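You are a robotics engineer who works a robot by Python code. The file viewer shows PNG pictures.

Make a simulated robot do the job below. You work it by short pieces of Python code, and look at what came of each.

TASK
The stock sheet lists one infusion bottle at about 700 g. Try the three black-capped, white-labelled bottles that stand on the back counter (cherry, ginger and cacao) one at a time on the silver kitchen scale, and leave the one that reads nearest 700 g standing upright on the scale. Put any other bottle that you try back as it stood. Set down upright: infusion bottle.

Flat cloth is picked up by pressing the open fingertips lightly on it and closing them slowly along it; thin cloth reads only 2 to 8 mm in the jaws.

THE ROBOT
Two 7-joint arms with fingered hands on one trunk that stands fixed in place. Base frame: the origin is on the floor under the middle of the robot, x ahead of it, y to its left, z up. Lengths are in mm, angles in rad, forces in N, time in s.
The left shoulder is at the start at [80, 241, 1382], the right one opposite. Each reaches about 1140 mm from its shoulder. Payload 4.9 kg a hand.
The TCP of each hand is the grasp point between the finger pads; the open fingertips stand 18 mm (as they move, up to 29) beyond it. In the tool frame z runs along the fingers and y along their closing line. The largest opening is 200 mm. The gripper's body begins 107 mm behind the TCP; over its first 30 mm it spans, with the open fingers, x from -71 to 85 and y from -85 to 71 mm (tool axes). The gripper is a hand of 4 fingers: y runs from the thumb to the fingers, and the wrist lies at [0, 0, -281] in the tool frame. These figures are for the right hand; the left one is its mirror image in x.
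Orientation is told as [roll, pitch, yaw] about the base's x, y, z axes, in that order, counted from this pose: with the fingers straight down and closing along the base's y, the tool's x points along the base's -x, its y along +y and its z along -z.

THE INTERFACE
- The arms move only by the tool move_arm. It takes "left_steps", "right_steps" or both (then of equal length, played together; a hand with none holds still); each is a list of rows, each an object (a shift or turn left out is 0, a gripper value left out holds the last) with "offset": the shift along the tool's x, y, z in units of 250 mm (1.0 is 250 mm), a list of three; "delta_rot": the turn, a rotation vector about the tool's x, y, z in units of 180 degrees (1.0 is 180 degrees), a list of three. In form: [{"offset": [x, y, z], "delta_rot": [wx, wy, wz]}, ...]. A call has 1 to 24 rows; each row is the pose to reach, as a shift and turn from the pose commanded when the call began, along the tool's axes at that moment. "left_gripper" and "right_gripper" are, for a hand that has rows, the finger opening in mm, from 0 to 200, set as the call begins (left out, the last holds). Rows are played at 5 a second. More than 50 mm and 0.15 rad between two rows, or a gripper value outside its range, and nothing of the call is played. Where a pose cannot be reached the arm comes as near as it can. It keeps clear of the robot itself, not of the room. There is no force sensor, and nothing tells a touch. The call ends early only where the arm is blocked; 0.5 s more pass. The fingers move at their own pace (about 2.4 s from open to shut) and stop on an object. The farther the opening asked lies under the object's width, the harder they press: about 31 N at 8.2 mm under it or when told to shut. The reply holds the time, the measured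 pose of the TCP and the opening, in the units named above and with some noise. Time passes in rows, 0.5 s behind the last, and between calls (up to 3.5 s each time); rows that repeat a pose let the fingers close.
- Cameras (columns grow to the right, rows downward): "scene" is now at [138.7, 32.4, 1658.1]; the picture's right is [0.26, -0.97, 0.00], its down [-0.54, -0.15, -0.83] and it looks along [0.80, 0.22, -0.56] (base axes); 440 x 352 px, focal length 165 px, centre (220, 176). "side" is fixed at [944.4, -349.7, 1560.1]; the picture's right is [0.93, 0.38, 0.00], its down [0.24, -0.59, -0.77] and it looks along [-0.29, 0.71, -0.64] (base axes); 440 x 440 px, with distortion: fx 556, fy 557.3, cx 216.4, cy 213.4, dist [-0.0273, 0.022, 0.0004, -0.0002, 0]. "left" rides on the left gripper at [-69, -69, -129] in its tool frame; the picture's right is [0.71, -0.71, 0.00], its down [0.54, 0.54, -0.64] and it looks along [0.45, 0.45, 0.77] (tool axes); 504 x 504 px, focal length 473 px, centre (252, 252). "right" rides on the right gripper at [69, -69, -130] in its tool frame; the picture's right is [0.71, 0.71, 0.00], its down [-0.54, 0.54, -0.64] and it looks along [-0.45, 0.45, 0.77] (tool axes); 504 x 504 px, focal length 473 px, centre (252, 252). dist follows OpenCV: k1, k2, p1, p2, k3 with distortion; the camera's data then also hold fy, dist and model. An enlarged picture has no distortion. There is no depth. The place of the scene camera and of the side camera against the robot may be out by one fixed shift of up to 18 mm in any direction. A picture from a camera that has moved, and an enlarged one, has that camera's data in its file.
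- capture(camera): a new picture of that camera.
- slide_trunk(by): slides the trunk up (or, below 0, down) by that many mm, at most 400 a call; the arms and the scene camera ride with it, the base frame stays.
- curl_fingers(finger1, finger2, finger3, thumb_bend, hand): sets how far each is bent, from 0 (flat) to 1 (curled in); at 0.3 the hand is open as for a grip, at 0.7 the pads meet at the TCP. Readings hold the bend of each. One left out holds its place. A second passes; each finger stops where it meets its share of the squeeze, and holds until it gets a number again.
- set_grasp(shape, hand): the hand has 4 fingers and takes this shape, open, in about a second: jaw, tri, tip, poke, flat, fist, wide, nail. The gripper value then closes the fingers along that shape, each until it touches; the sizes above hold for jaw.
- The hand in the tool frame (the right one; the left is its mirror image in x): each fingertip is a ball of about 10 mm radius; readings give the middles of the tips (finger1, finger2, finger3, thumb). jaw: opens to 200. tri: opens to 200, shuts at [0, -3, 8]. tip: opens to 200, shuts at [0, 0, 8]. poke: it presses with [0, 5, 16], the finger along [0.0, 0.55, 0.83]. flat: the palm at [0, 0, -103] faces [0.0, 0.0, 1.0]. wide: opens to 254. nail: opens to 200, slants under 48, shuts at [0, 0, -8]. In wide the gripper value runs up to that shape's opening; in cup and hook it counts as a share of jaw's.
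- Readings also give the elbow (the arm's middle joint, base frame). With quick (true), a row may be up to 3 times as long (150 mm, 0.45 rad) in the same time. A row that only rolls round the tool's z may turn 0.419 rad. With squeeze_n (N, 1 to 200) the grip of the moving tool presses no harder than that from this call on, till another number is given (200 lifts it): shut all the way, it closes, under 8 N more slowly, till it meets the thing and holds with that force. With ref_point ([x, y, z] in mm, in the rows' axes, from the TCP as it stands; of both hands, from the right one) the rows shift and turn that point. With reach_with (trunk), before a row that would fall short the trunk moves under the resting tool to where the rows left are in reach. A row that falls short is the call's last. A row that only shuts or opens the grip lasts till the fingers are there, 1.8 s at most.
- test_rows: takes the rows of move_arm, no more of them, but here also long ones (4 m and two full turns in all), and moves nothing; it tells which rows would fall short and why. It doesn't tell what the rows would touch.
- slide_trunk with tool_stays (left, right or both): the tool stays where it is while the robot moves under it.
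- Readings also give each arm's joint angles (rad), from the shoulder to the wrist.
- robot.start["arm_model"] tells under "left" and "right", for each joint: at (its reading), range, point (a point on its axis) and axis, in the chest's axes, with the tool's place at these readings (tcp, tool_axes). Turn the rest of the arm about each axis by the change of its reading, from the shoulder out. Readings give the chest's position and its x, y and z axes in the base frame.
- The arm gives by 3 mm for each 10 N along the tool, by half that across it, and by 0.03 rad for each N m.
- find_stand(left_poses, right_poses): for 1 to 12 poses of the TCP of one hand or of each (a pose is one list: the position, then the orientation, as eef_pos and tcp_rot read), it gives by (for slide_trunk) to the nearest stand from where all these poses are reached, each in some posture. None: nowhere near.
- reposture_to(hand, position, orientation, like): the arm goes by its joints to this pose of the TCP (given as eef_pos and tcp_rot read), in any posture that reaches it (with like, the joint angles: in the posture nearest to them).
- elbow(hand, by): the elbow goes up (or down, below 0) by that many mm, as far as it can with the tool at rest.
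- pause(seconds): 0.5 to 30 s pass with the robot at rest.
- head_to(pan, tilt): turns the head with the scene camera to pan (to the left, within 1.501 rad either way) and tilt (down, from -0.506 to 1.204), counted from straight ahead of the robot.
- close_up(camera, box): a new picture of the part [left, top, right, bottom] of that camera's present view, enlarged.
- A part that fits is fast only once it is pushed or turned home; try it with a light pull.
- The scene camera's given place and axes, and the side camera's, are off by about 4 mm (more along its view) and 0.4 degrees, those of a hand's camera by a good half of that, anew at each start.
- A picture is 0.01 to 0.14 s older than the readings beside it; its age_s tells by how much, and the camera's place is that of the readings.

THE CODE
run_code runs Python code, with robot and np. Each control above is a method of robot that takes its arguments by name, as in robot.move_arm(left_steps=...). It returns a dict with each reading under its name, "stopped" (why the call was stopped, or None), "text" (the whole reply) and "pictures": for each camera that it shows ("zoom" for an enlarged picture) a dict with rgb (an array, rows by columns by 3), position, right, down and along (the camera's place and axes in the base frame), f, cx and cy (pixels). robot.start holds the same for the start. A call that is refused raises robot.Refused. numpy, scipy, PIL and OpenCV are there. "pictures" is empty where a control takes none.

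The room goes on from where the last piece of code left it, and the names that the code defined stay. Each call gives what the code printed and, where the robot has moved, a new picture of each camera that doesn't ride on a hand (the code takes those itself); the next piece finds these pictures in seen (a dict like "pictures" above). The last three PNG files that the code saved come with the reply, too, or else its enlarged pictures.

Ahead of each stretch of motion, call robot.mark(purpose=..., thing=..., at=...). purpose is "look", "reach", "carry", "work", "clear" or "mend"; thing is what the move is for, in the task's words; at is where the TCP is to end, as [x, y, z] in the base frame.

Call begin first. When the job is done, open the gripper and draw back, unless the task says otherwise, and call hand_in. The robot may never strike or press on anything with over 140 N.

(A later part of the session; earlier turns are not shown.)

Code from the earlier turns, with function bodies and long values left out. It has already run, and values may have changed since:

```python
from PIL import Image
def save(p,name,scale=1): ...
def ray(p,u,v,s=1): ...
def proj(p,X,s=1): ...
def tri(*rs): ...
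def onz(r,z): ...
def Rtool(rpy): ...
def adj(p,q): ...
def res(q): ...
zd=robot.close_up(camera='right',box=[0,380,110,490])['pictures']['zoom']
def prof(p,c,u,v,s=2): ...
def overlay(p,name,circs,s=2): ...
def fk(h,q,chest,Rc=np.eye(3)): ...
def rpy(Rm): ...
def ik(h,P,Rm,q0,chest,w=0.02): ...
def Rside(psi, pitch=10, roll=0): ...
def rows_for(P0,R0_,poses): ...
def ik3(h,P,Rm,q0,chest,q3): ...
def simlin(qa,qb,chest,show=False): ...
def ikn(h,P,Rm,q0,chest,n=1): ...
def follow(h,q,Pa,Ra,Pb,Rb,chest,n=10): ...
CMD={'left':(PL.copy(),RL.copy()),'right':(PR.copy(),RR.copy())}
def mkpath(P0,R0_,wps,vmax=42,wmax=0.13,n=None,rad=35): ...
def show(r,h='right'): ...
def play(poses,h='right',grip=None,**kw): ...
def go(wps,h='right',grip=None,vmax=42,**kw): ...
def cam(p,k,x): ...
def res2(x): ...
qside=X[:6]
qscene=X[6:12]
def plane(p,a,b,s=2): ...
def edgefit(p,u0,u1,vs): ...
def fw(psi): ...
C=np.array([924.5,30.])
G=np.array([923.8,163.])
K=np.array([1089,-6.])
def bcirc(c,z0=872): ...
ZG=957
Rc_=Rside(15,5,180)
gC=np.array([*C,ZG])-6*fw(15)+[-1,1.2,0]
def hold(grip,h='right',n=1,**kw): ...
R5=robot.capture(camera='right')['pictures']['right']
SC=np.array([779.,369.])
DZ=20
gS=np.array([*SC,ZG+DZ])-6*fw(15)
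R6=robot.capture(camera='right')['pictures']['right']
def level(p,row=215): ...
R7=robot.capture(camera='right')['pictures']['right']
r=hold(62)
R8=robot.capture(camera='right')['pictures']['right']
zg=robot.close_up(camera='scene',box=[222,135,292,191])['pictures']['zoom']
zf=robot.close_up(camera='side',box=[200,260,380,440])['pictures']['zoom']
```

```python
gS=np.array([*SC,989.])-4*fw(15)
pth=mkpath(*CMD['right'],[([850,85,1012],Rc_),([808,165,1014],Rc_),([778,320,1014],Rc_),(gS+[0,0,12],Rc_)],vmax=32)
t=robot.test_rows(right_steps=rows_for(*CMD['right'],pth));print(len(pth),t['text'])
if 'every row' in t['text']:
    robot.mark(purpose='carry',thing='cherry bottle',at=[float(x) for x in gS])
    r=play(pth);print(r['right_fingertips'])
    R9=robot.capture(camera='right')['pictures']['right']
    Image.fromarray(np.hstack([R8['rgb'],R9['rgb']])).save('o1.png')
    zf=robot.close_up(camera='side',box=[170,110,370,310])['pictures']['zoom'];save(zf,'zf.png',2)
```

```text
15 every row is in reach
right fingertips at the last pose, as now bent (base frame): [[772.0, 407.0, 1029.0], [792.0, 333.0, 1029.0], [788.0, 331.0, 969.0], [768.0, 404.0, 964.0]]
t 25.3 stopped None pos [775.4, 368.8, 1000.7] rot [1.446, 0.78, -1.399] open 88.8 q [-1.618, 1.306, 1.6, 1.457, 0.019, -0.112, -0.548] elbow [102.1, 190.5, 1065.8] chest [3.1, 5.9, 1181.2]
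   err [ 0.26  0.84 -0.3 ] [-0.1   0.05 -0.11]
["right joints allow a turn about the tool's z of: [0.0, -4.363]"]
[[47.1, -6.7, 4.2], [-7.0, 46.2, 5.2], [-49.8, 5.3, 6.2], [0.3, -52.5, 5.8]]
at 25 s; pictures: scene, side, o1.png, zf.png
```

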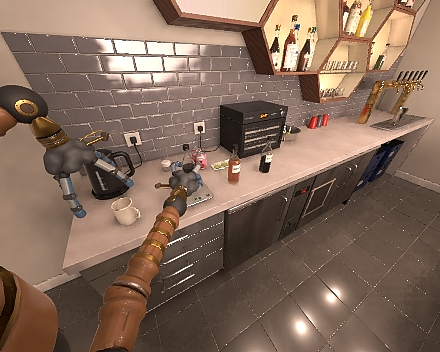

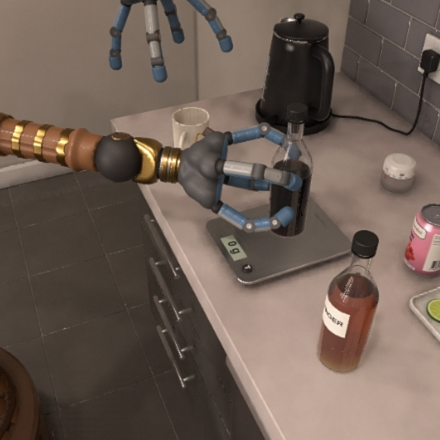

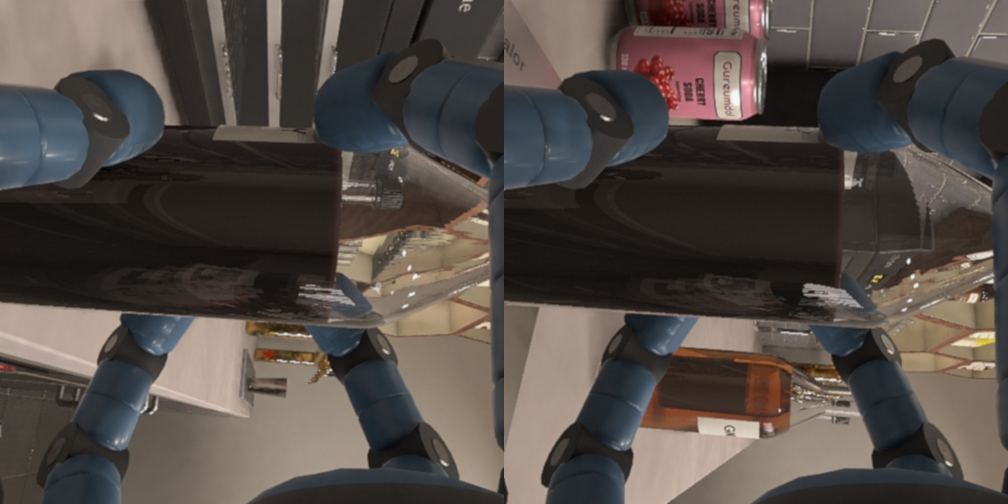

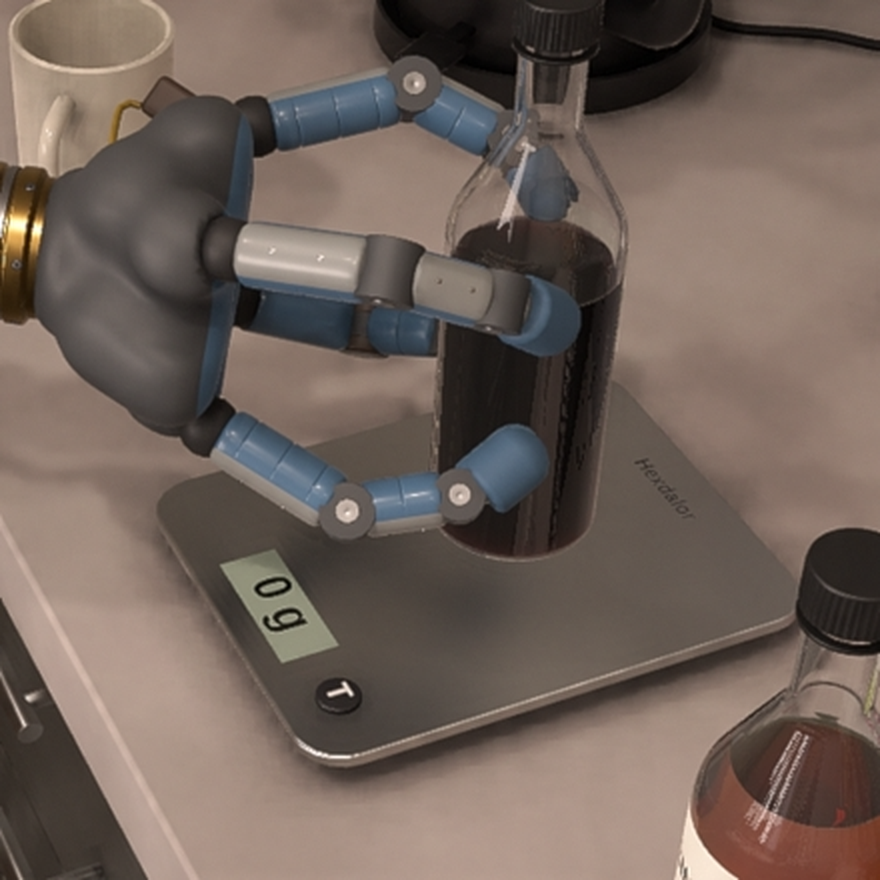

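```python
pz=adj(zf,qside)
overlay(pz,'o1.png',[([*SC,zz],rr) for zz,rr in[(892.5,30),(905.7,30),(909.7,32.3),(905.7+134,32.3),(905.7+229,15)]])
Image.fromarray(R9['rgb']).resize((1008,1008)).save('o2.png')
print(proj(R9,[[*G,872],[*G,1006]],2))
```

```text
[[210.91 762.92]
 [533.26 787.35]]
at 25 s; pictures: o1.png, o2.png
```

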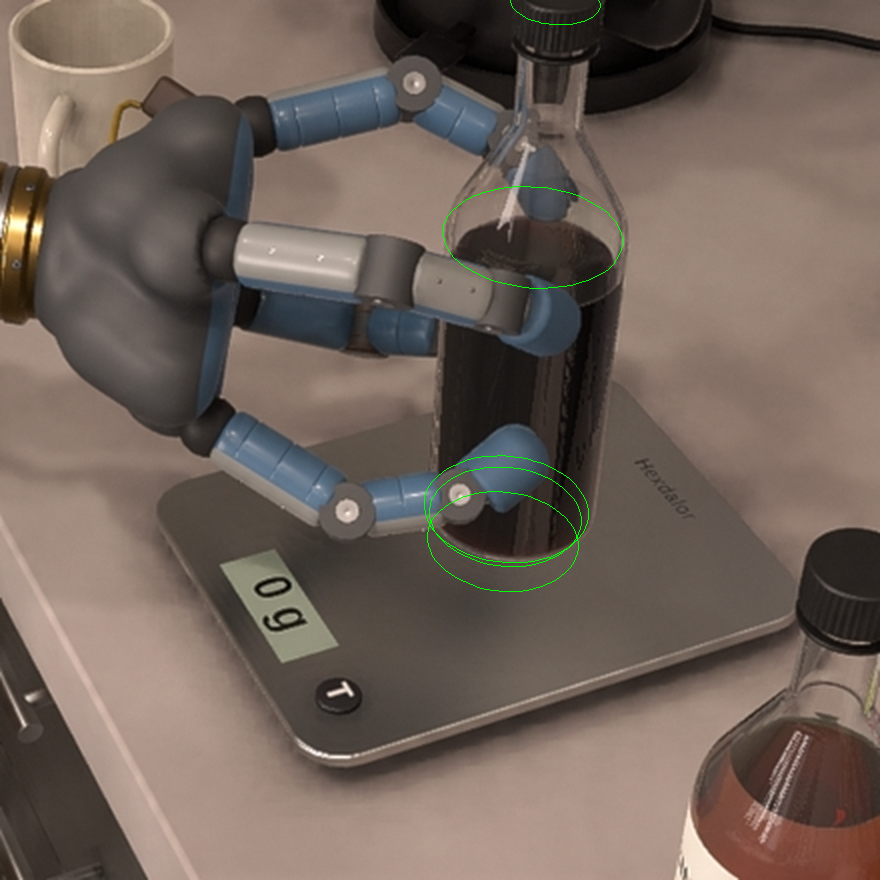

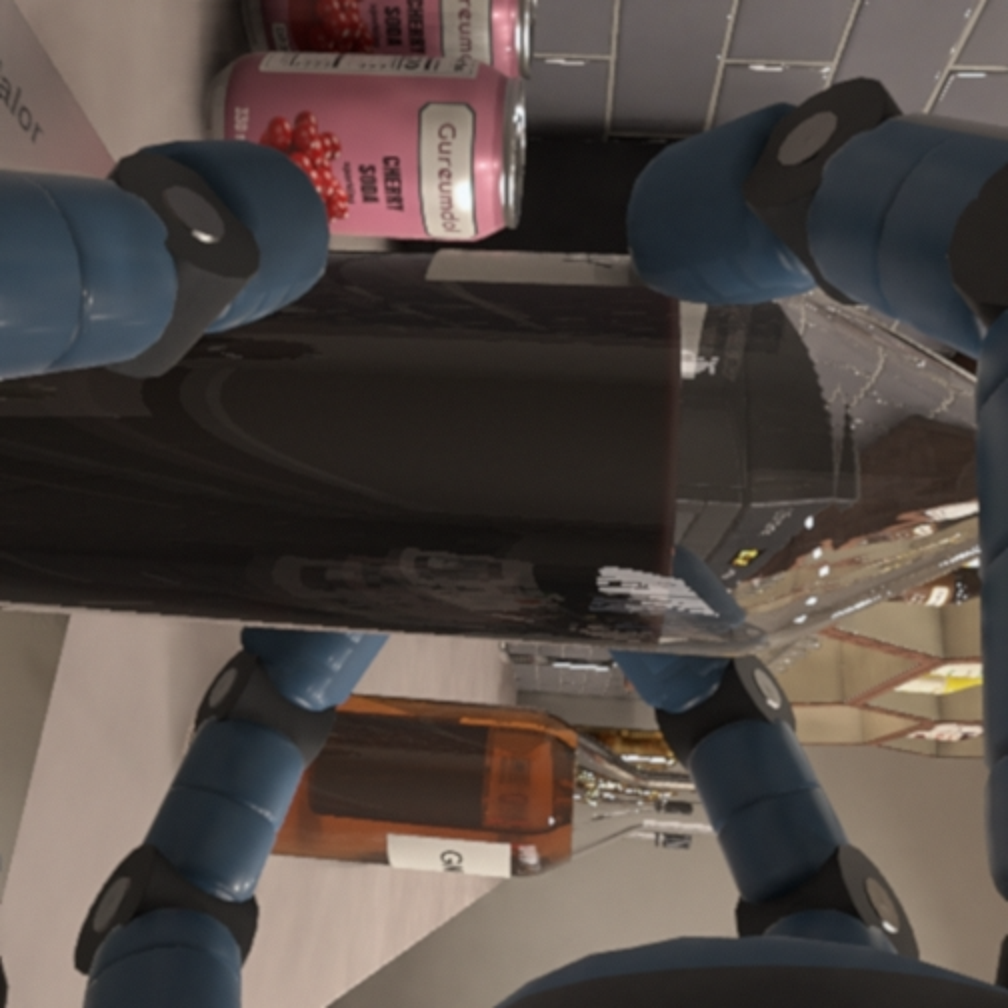

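```python
gS=np.array([*SC,985.])-4*fw(15)
robot.mark(purpose='carry',thing='cherry bottle',at=[float(x) for x in gS])
r=play([(gS+[0,0,9],Rc_),(gS+[0,0,3],Rc_),(gS,Rc_)]);print(r['right_fingertips'])
def look(name='zf.png'):
    p=robot.close_up(camera='side',box=[170,95,380,305])['pictures']['zoom'];save(p,name,2);return p
zf=look()
```

```text
t 26.4 stopped None pos [774.7, 367.4, 986.2] rot [1.446, 0.78, -1.399] open 88.8 q [-1.616, 1.271, 1.593, 1.447, 0.038, -0.105, -0.531] elbow [104.0, 185.3, 1047.5] chest [3.2, 5.8, 1181.2]
   err [-0.44 -0.56  1.2 ] [-0.1   0.05 -0.11]
["right joints allow a turn about the tool's z of: [0.698, -4.363]"]
[[47.1, -6.7, 4.2], [-7.0, 46.2, 5.2], [-49.8, 5.3, 6.2], [0.3, -52.5, 5.8]]
at 26 s; pictures: scene, side, zf.png
```

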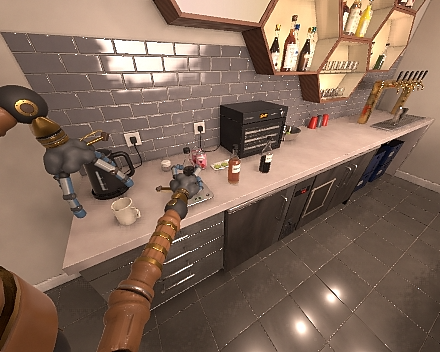

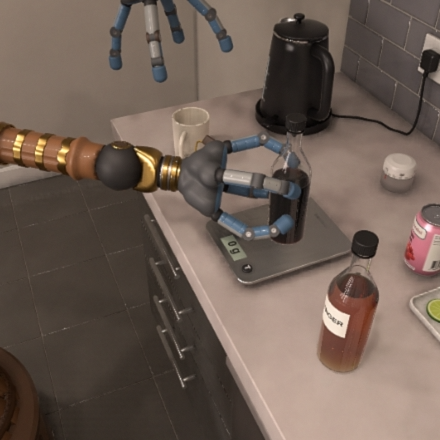

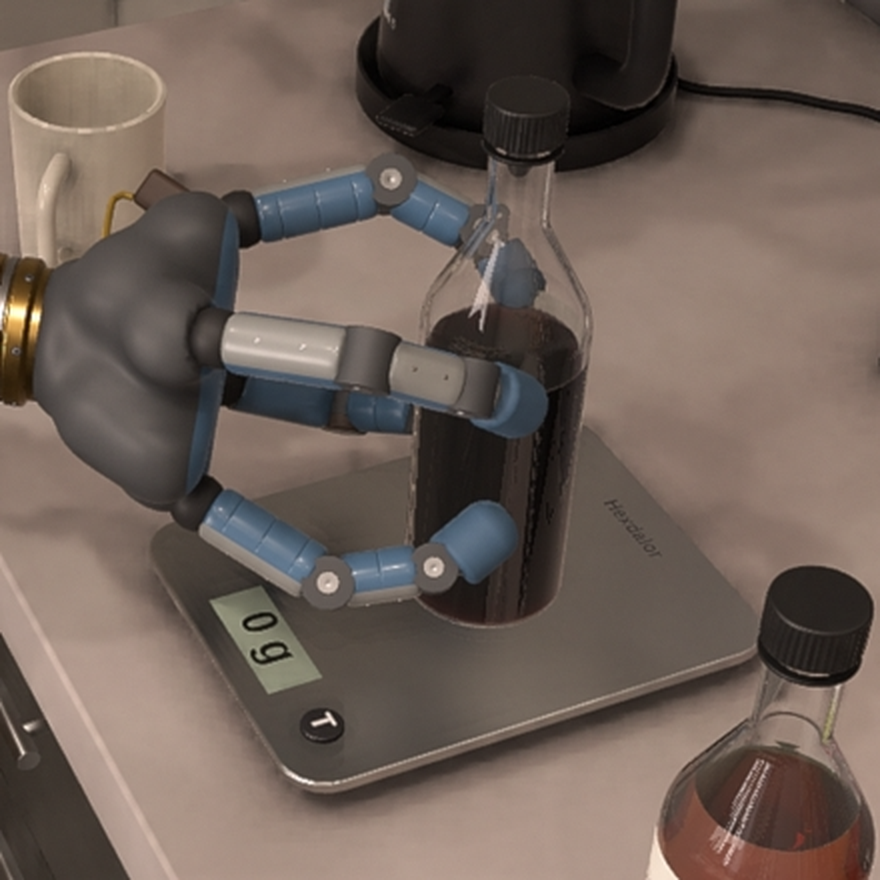

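```python
za_=robot.close_up(camera='side',box=[205,190,325,290])['pictures']['zoom'];save(za_,'za.png',1)
gS=gS+[0,0,-4]
r=play([(gS+[0,0,1.5],Rc_),(gS,Rc_)]);print(r['right_fingertips'])
zf=look()
R10=robot.capture(camera='right')['pictures']['right']
Image.fromarray(np.hstack([R9['rgb'],R10['rgb']])).save('o1.png')
```

```text
t 27.3 stopped None pos [776.3, 368.4, 982.3] rot [1.445, 0.784, -1.401] open 88.8 q [-1.614, 1.265, 1.592, 1.442, 0.042, -0.101, -0.527] elbow [103.5, 185.7, 1046.6] chest [2.7, 5.6, 1181.3]
   err [1.16 0.44 1.3 ] [ 0.12  0.13 -0.18]
["right joints allow a turn about the tool's z of: [0.873, -4.363]"]
[[46.8, -5.8, 4.5], [-7.0, 46.2, 5.2], [-49.8, 5.3, 6.2], [0.0, -51.1, 5.8]]
at 27 s; pictures: scene, side, za.png, zf.png, o1.png
```

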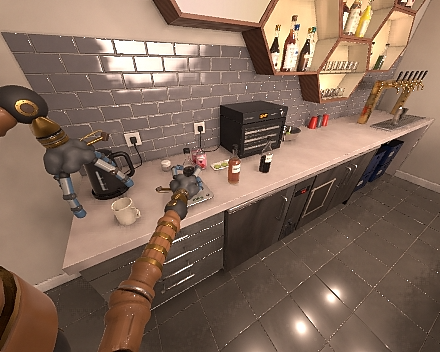

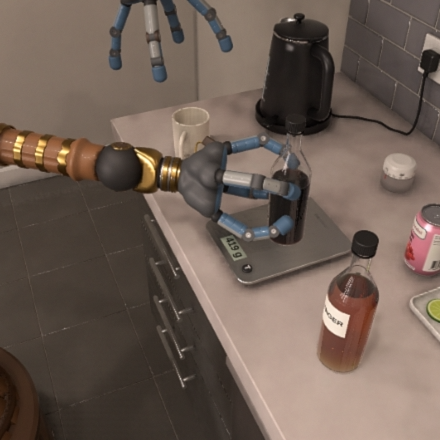

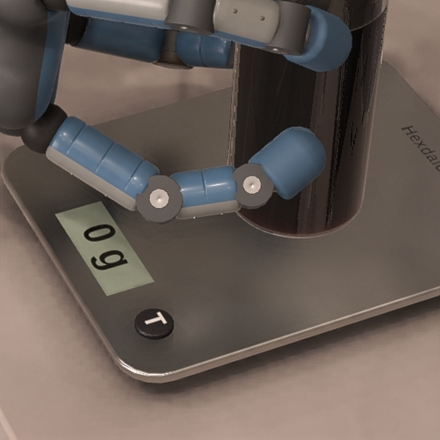

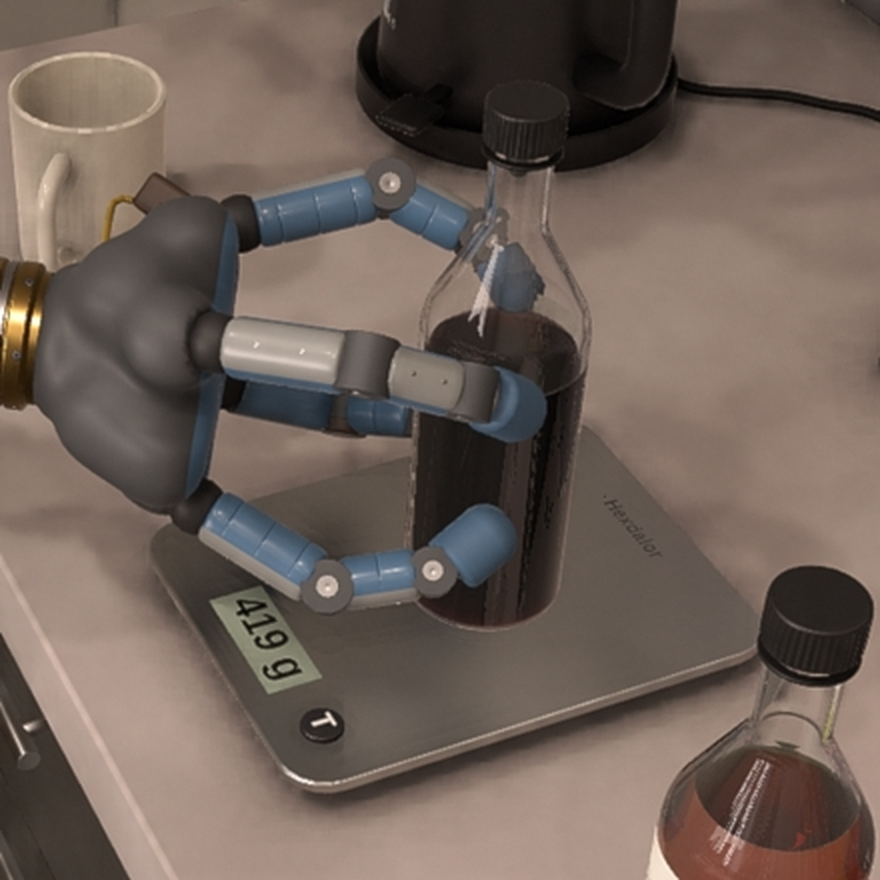

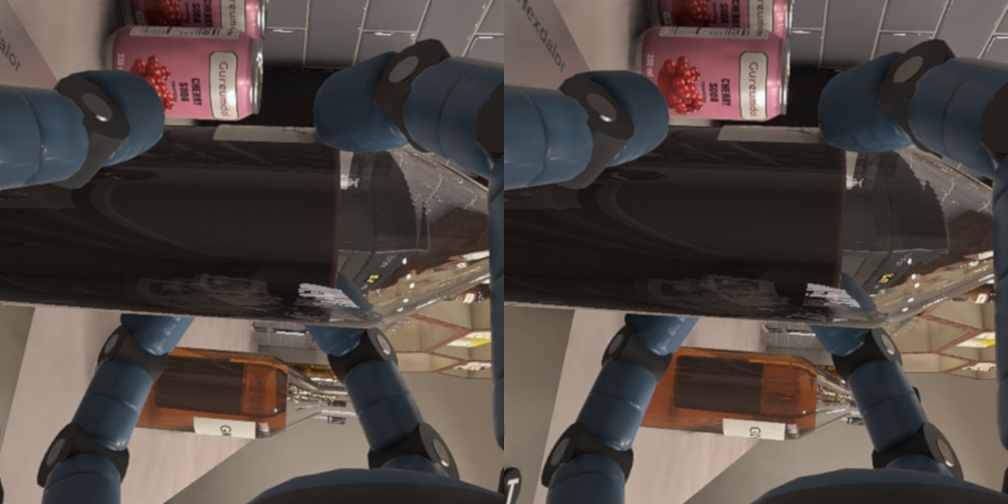

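```python
robot.mark(purpose='clear',thing='cherry bottle',at=[float(x) for x in gS+[0,0,-7]])
r=play([(gS,Rc_),(gS,Rc_),(gS+[0,0,-3],Rc_),(gS+[0,0,-7],Rc_)],grip=132);print(r['right_fingertips'])
za_=robot.close_up(camera='side',box=[205,190,325,290])['pictures']['zoom'];save(za_,'za.png',1)
r=robot.pause(seconds=1.5)
zf=look()
R11=robot.capture(camera='right')['pictures']['right'];overlay(R11,'o1.png',bcirc(SC,889))
```

```text
t 29.5 stopped None pos [775.4, 368.4, 972.4] rot [1.449, 0.781, -1.398] open 131.8 q [-1.611, 1.243, 1.585, 1.429, 0.052, -0.093, -0.518] elbow [103.1, 182.2, 1040.4] chest [2.6, 5.5, 1181.2]
   err [ 0.26  0.44 -1.6 ] [-0.02 -0.06 -0.17]
["right joints allow a turn about the tool's z of: [1.047, -4.363]"]
[[75.0, 0.4, 8.0], [-0.4, 75.8, 7.8], [-76.2, -0.2, 7.8], [0.3, -76.6, 8.4]]
at 31 s; pictures: scene, side, za.png, zf.png, o1.png
```

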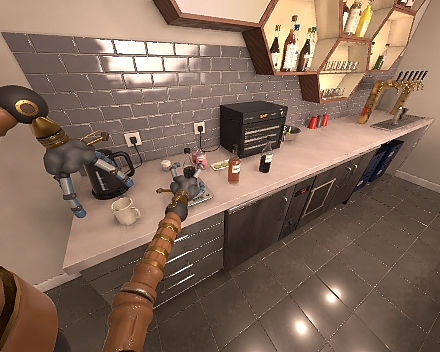

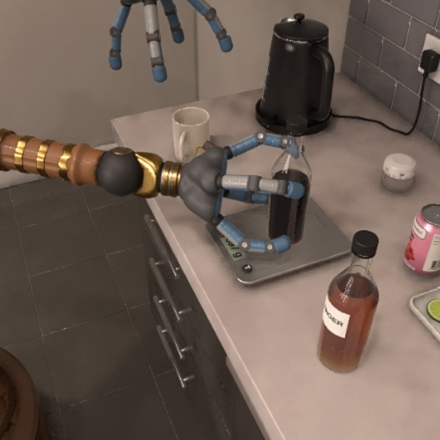

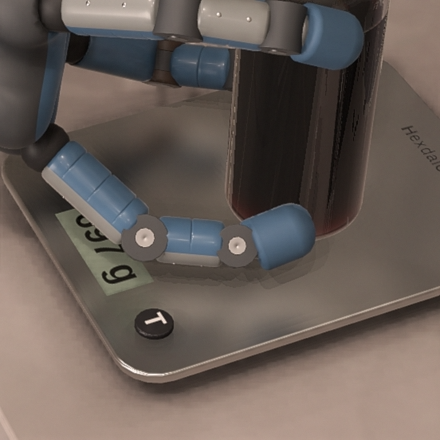

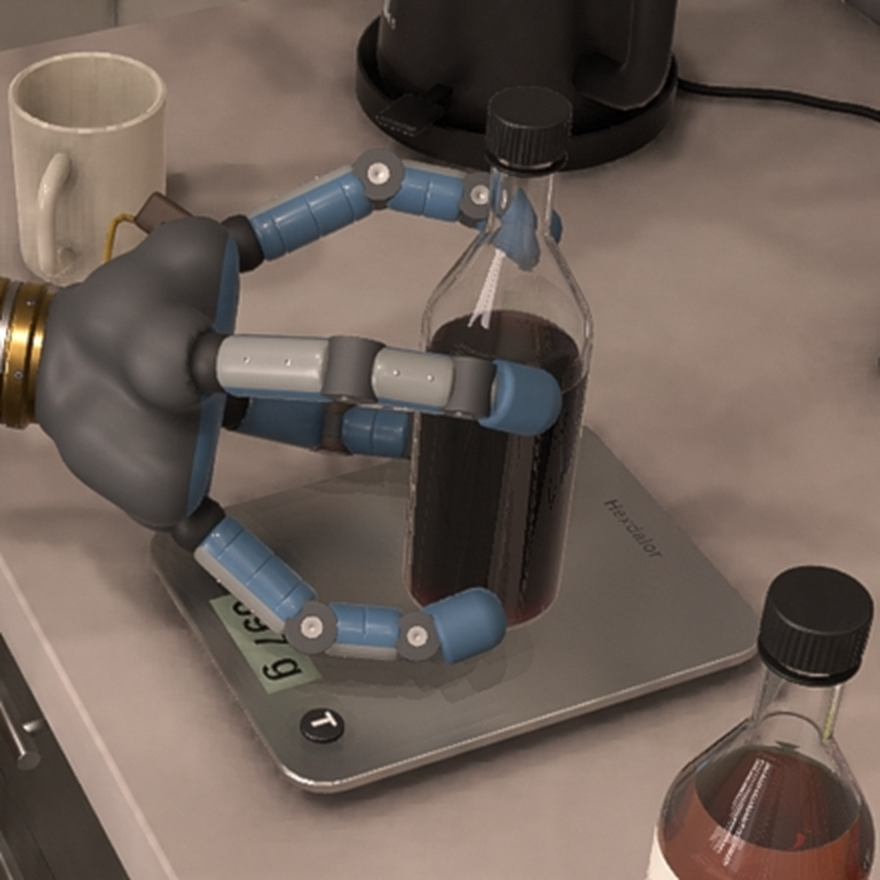

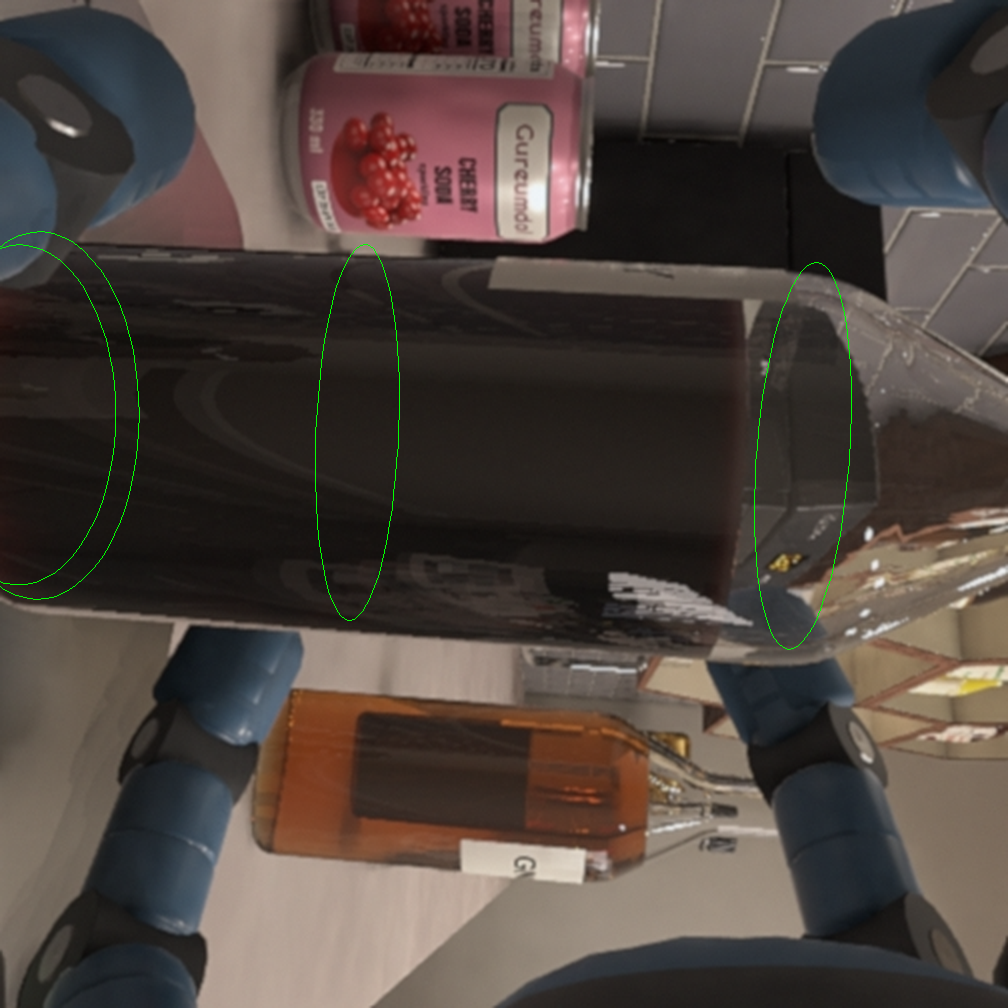

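```python
za_=robot.close_up(camera='side',box=[208,222,260,274])['pictures']['zoom']
Image.fromarray(za_['rgb']).rotate(62,Image.BICUBIC).resize((880,880),Image.LANCZOS).save('za.png')
zg=robot.close_up(camera='scene',box=[165,165,225,213])['pictures']['zoom'];save(zg,'zg.png',2)
```

```text
at 31 s; pictures: za.png, zg.png
```

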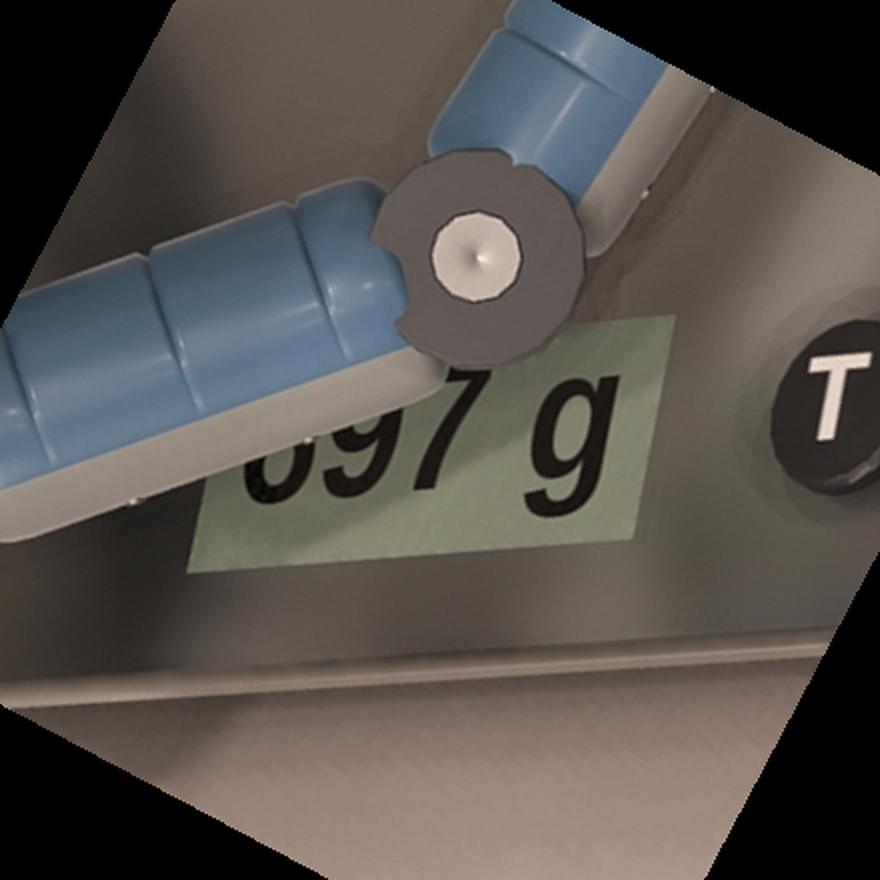

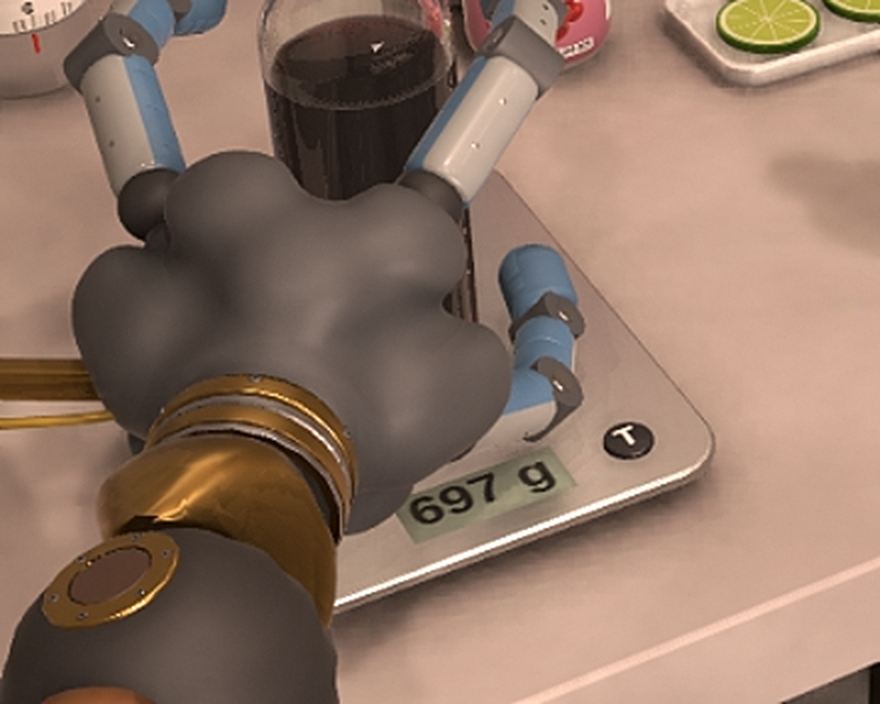

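```python
W={'cherry':697}
robot.mark(purpose='reach',thing='cherry bottle',at=[float(x) for x in CMD['right'][0]])
r=hold(60)
Ra=robot.capture(camera='right')['pictures']['right']
P0=CMD['right'][0]
bC=gC+[-0.5,2,0]
robot.mark(purpose='carry',thing='cherry bottle',at=[float(x) for x in bC+[0,0,8]])
pth=mkpath(*CMD['right'],[(P0+[0,0,22],Rc_),([778,325,1012],Rc_),([808,165,1010],Rc_),([850,85,1003],Rc_),(bC+[-8,3,36],Rc_),(bC+[0,0,22],Rc_)],vmax=32)
print(len(pth));r=play(pth);print(r['right_fingertips'])
Rb=robot.capture(camera='right')['pictures']['right']
Image.fromarray(np.hstack([R5['rgb'],Ra['rgb'],Rb['rgb']])).save('o1.png')
zg=robot.close_up(camera='scene',box=[222,135,292,191])['pictures']['zoom'];save(zg,'zg.png',2)
```

```text
t 33.1 stopped None pos [775.6, 366.9, 972.4] rot [1.445, 0.785, -1.399] open 86.0 q [-1.614, 1.246, 1.588, 1.435, 0.052, -0.096, -0.518] elbow [102.3, 186.0, 1039.3] chest [3.1, 6.2, 1181.6]
   err [ 0.46 -1.06 -1.6 ] [ 0.17  0.14 -0.07]
["right joints allow a turn about the tool's z of: [1.047, -4.363]"]
[[45.8, -7.1, 6.1], [-6.6, 47.9, 6.4], [-50.1, 6.0, 6.2], [0.5, -51.4, 6.5]] [0.56, 0.55, 0.54, 0.53]
16
t 37.5 stopped None pos [917.4, 33.3, 980.6] rot [1.446, 0.781, -1.399] open 86.3 q [-1.208, 1.117, 1.545, 1.73, 0.227, -0.773, -0.562] elbow [263.7, 121.0, 988.3] chest [5.5, 4.0, 1180.7]
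   err [0.2  1.65 1.6 ] [-0.05  0.06 -0.11]
["right joints allow a turn about the tool's z of: [4.887, -6.283]"]
[[46.9, -5.6, 6.4], [-5.9, 48.2, 5.9], [-50.0, 5.3, 6.8], [0.5, -51.4, 6.5]]
at 38 s; pictures: scene, side, o1.png, zg.png
```

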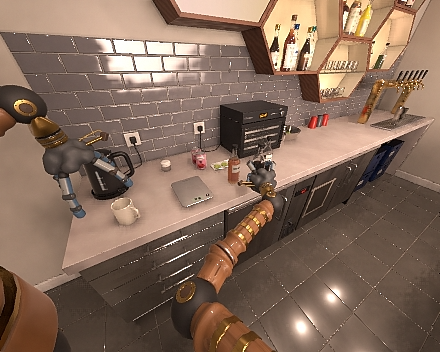

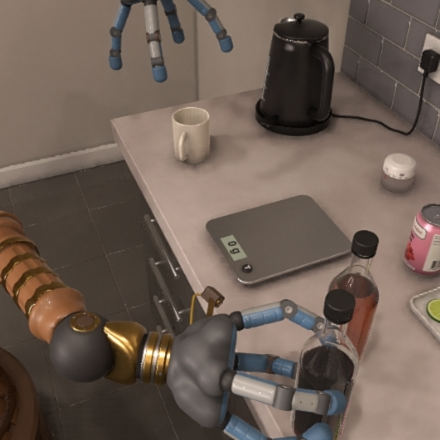

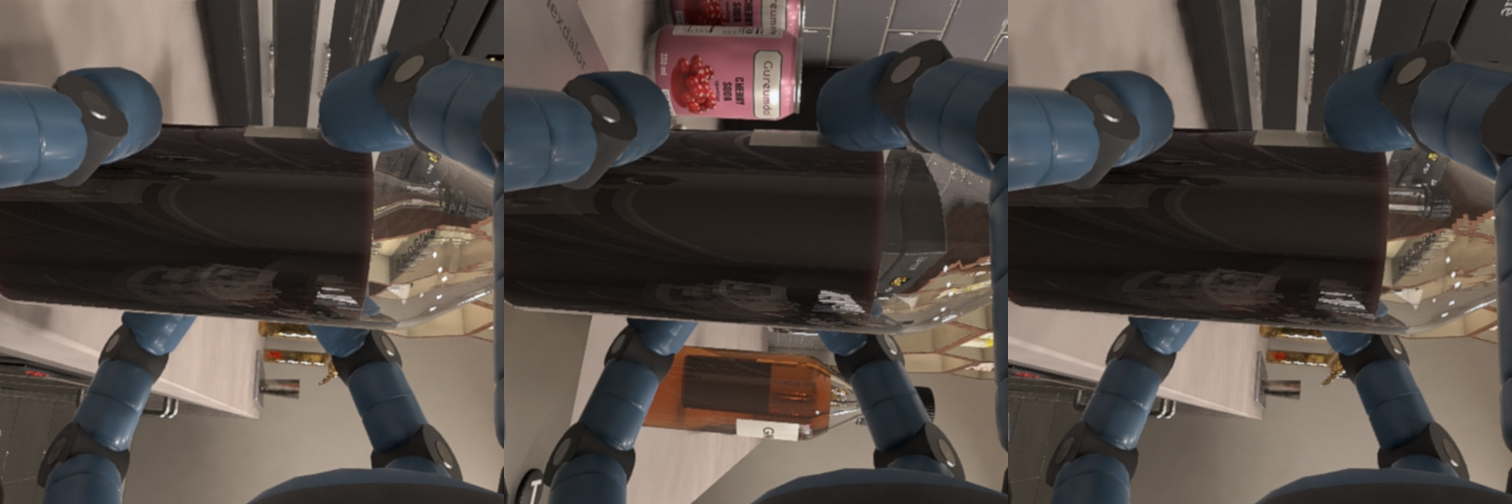

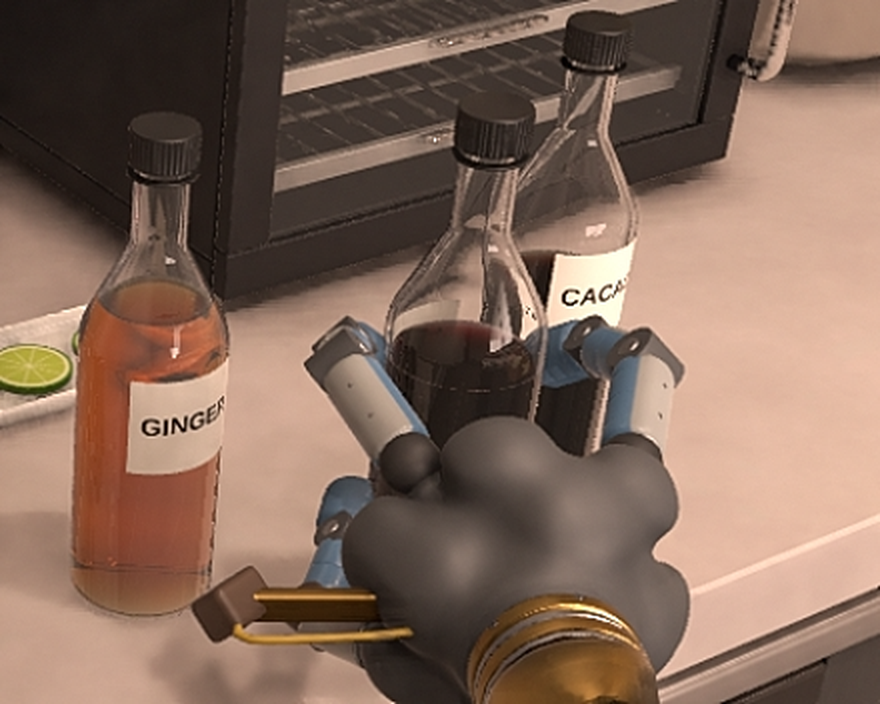

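```python
bC=gC+[0,1,-3.5]
robot.mark(purpose='carry',thing='cherry bottle',at=[float(x) for x in bC])
r=play([(bC+[0,0,17],Rc_),(bC+[0,0,8],Rc_),(bC+[0,0,2.5],Rc_),(bC,Rc_)]);print(r['right_fingertips'])
Rb2=robot.capture(camera='right')['pictures']['right']
Image.fromarray(np.hstack([Rb['rgb'],Rb2['rgb']])).save('o1.png')
def lab(p,row=137,a=190,b=300):
    g=p['rgb'][row-3:row+3,a:b].astype(float).mean((0,2));d=np.diff(g);i=int(np.argmax(d));w=d[max(i-2,0):i+3].clip(0);return a+max(i-2,0)+1+(w@np.arange(len(w)))/w.sum()
print([round(lab(p),1) for p in(R5,R9,R10,R11,Ra,Rb,Rb2)])
zg=robot.close_up(camera='scene',box=[222,135,292,191])['pictures']['zoom'];save(zg,'zg.png',2)
```

```text
t 38.8 stopped None pos [917.2, 31.3, 954.5] rot [1.45, 0.781, -1.398] open 86.3 q [-1.206, 1.066, 1.548, 1.702, 0.286, -0.745, -0.571] elbow [259.6, 112.1, 966.8] chest [5.3, 4.0, 1180.8]
   err [-0.5   0.65  1.  ] [-0.02 -0.1  -0.21]
["right joints allow a turn about the tool's z of: [4.887, -6.283]"]
[[46.9, -5.6, 6.4], [-5.9, 48.2, 5.9], [-50.0, 5.3, 6.8], [0.5, -51.4, 6.5]]
[np.float64(244.3), np.float64(213.4), np.float64(214.1), np.float64(245.6), np.float64(246.8), np.float64(247.2), np.float64(247.7)]
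at 39 s; pictures: scene, side, o1.png, zg.png
```

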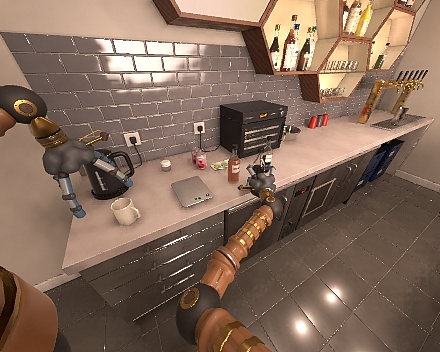

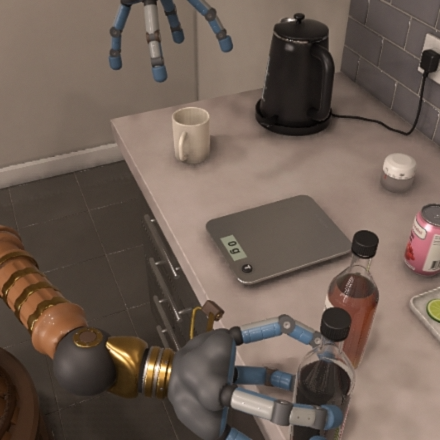

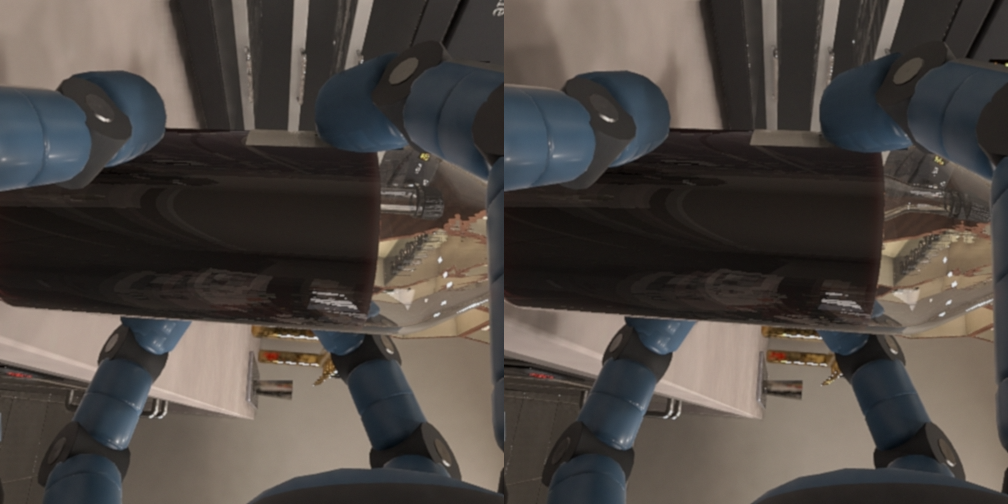

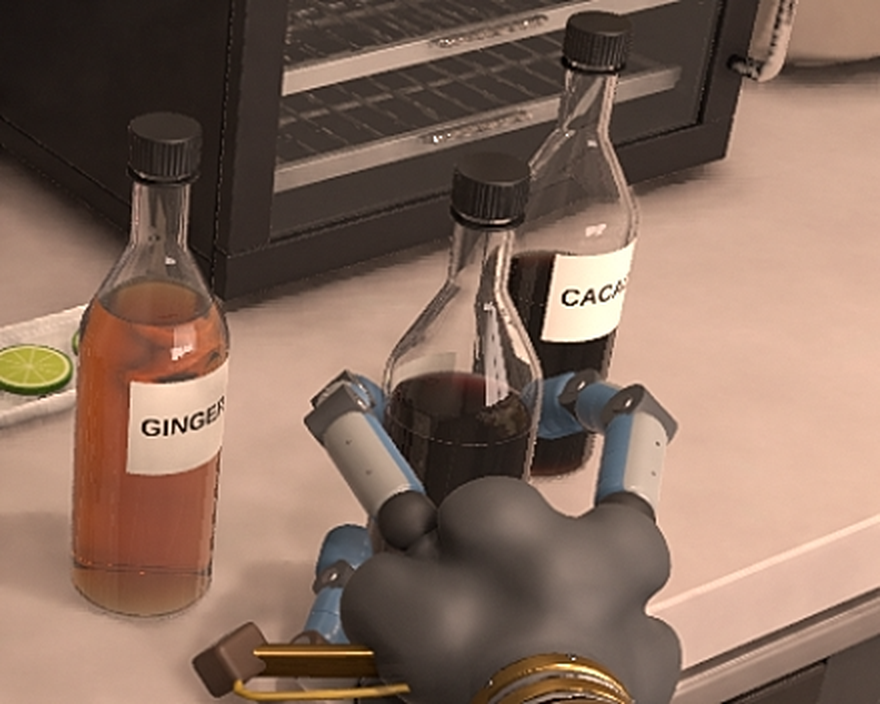

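```python
Rg=Rside(6,5,180)
gG=np.array([*G,957.])-7*fw(6)+[-1,1,0]
robot.mark(purpose='clear',thing='cherry bottle',at=[float(x) for x in bC-75*fw(15)+[0,0,18]])
r=play([(bC,Rc_),(bC+[0,0,1],Rc_),(bC+[0,0,3],Rc_)],grip=140)
Rq=robot.capture(camera='right')['pictures']['right']
robot.mark(purpose='reach',thing='ginger bottle',at=[float(x) for x in gG])
r=go([(bC-40*fw(15)+[0,0,10],Rc_),(bC-80*fw(15)+[0,6,22],Rc_),([828,85,980],Rside(10,5,180)),(gG-82*fw(6)+[0,-4,18],Rg),(gG-65*fw(6)+[0,0,12],Rg)],vmax=36)
R12=robot.capture(camera='right')['pictures']['right'];overlay(R12,'o1.png',bcirc(G)+bcirc(C))
zg=robot.close_up(camera='scene',box=[212,135,292,199])['pictures']['zoom'];overlay(adj(zg,qscene),'zg.png',bcirc(C)+bcirc(K))
```

```text
t 41.0 stopped None pos [915.8, 32.1, 958.8] rot [1.449, 0.779, -1.398] open 137.9 q [-1.206, 1.08, 1.557, 1.705, 0.281, -0.752, -0.583] elbow [259.5, 113.7, 972.6] chest [2.7, 3.6, 1181.8]
   err [-1.9   1.45  2.3 ] [-0.14 -0.08 -0.17]
["right joints allow a turn about the tool's z of: [4.887, -6.283]"]
t 43.6 stopped None pos [849.4, 157.4, 970.1] rot [1.447, 0.784, -1.552] open 137.9 q [-1.482, 1.192, 1.618, 1.674, 0.126, -0.316, -0.538] elbow [158.6, 171.8, 1012.2] chest [2.7, 5.4, 1182.1]
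   err [-1.79  0.93  1.1 ] [0.14 0.03 0.09]
["right joints allow a turn about the tool's z of: [0.524, -4.363]"]
at 44 s; pictures: scene, side, o1.png, zg.png
```

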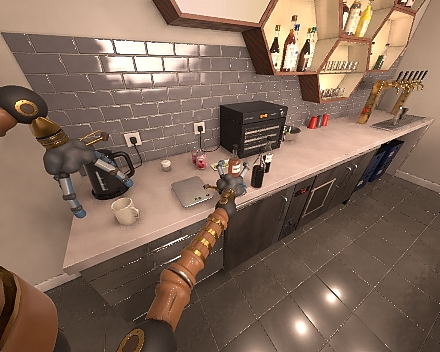

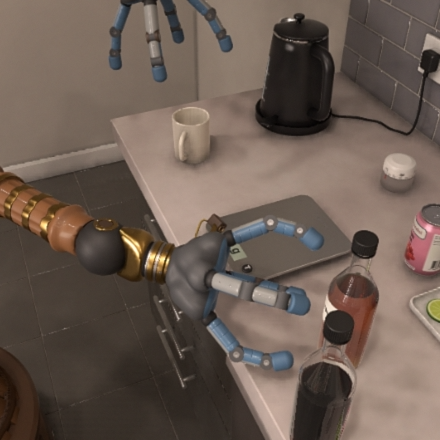

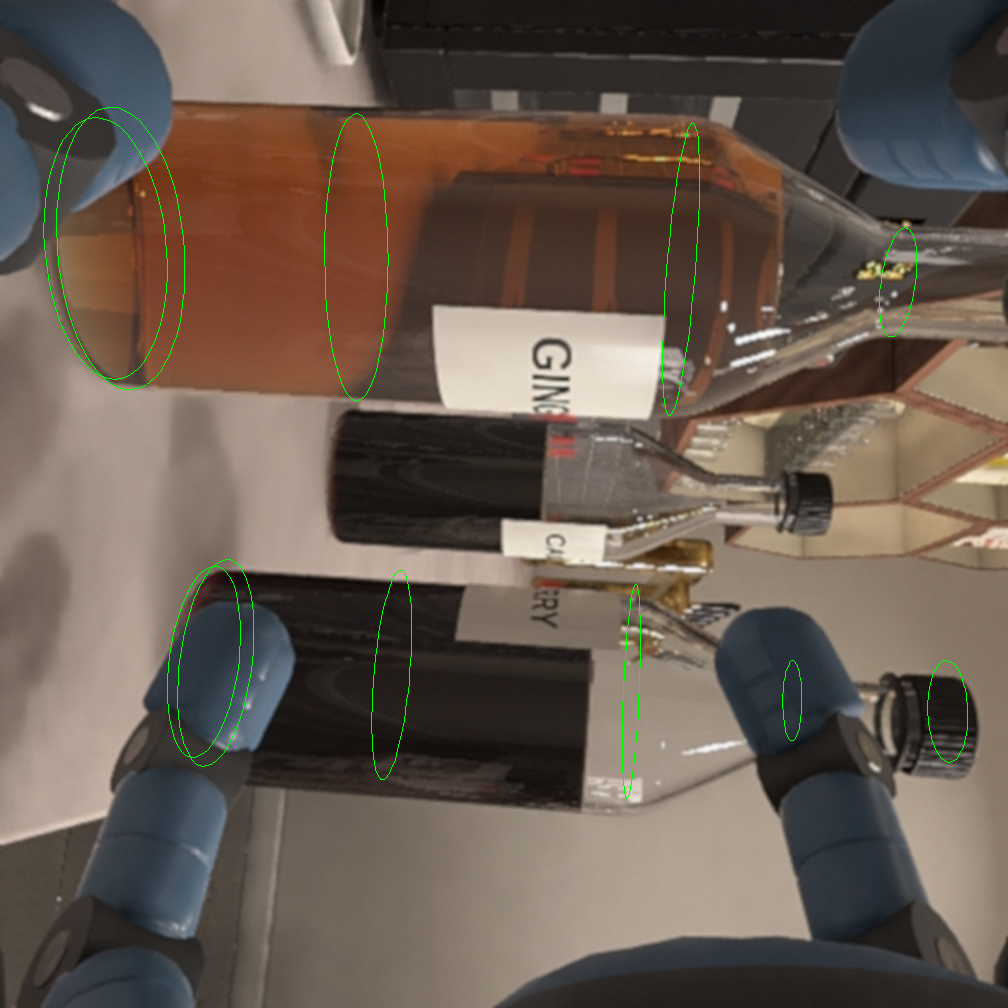

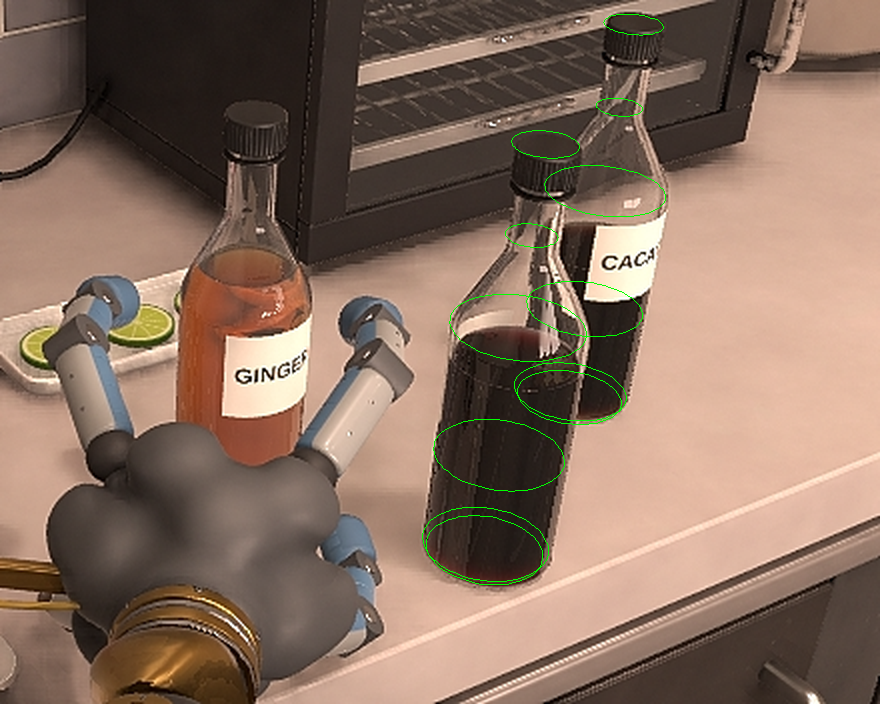

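```python
print('cacao',tri(ray(R12,826,503,2),ray(adj(zg,qscene),634,23,2)),tri(ray(R12,826,503,2),ray(zd,28,560,2)))
gG=np.array([*G,956.])-7*fw(6)+[0,1.5,0]
robot.mark(purpose='reach',thing='ginger bottle',at=[float(x) for x in gG])
r=go([(gG-28*fw(6)+[0,0,3],Rg),(gG,Rg)],vmax=30)
R13=robot.capture(camera='right')['pictures']['right'];overlay(R13,'o2.png',bcirc(G))
r=hold(60);zG0=r['right_eef_pos'][2]
Ra=robot.capture(camera='right')['pictures']['right']
if 80<r['right_opening']<95:
    gS=np.array([*SC,973.])-4*fw(15)
    robot.mark(purpose='carry',thing='ginger bottle',at=[float(x) for x in gS])
    r=go([(gG+[-2,2,25],Rg),(gG+[-35,45,52],Rside(8,5,180)),(gS+[22,-35,40],Rc_),(gS+[0,0,20],Rc_)],vmax=32);print(r['right_fingertips'])
    Rb=robot.capture(camera='right')['pictures']['right']
    Image.fromarray(np.hstack([Ra['rgb'],Rb['rgb']])).save('o1.png')
    zf=look()
```

```text
cacao (array([1088.97,   -5.27, 1102.62]), [1.1, 1.1]) (array([1089.14,   -3.09, 1104.49]), [1.8, 1.8])
t 45.1 stopped None pos [917.3, 163.8, 955.1] rot [1.447, 0.784, -1.554] open 137.9 q [-1.319, 1.171, 1.545, 1.454, 0.14, -0.244, -0.531] elbow [225.3, 147.2, 1011.4] chest [3.2, 5.4, 1182.1]
   err [ 0.46  0.03 -0.9 ] [ 0.14  0.03 -0.03]
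["right joints allow a turn about the tool's z of: [5.236, -4.363]"]
t 46.8 stopped None pos [917.6, 164.1, 957.0] rot [1.445, 0.79, -1.559] open 86.7 q [-1.319, 1.171, 1.546, 1.452, 0.141, -0.244, -0.529] elbow [223.9, 147.9, 1009.2] chest [4.0, 5.3, 1181.5]
   err [0.76 0.33 1.  ] [ 0.48  0.12 -0.23]
["right joints allow a turn about the tool's z of: [5.236, -4.363]"]
[[46.3, -6.3, 5.7], [-7.0, 47.6, 6.0], [-48.7, 6.9, 7.1], [0.0, -52.7, 7.7]] [0.56, 0.55, 0.55, 0.52]
t 49.6 stopped None pos [775.7, 366.8, 990.8] rot [1.449, 0.778, -1.392] open 87.3 q [-1.618, 1.279, 1.595, 1.456, 0.058, -0.115, -0.565] elbow [102.4, 191.9, 1051.6] chest [3.9, 6.0, 1181.9]
   err [ 0.56 -1.16 -2.2 ] [-0.19 -0.09  0.17]
["right joints allow a turn about the tool's z of: [0.349, -4.363]"]
[[47.3, -5.0, 6.0], [-5.4, 48.0, 6.9], [-49.2, 4.7, 6.8], [0.0, -52.7, 7.7]]
at 50 s; pictures: scene, side, o2.png, o1.png, zf.png
```

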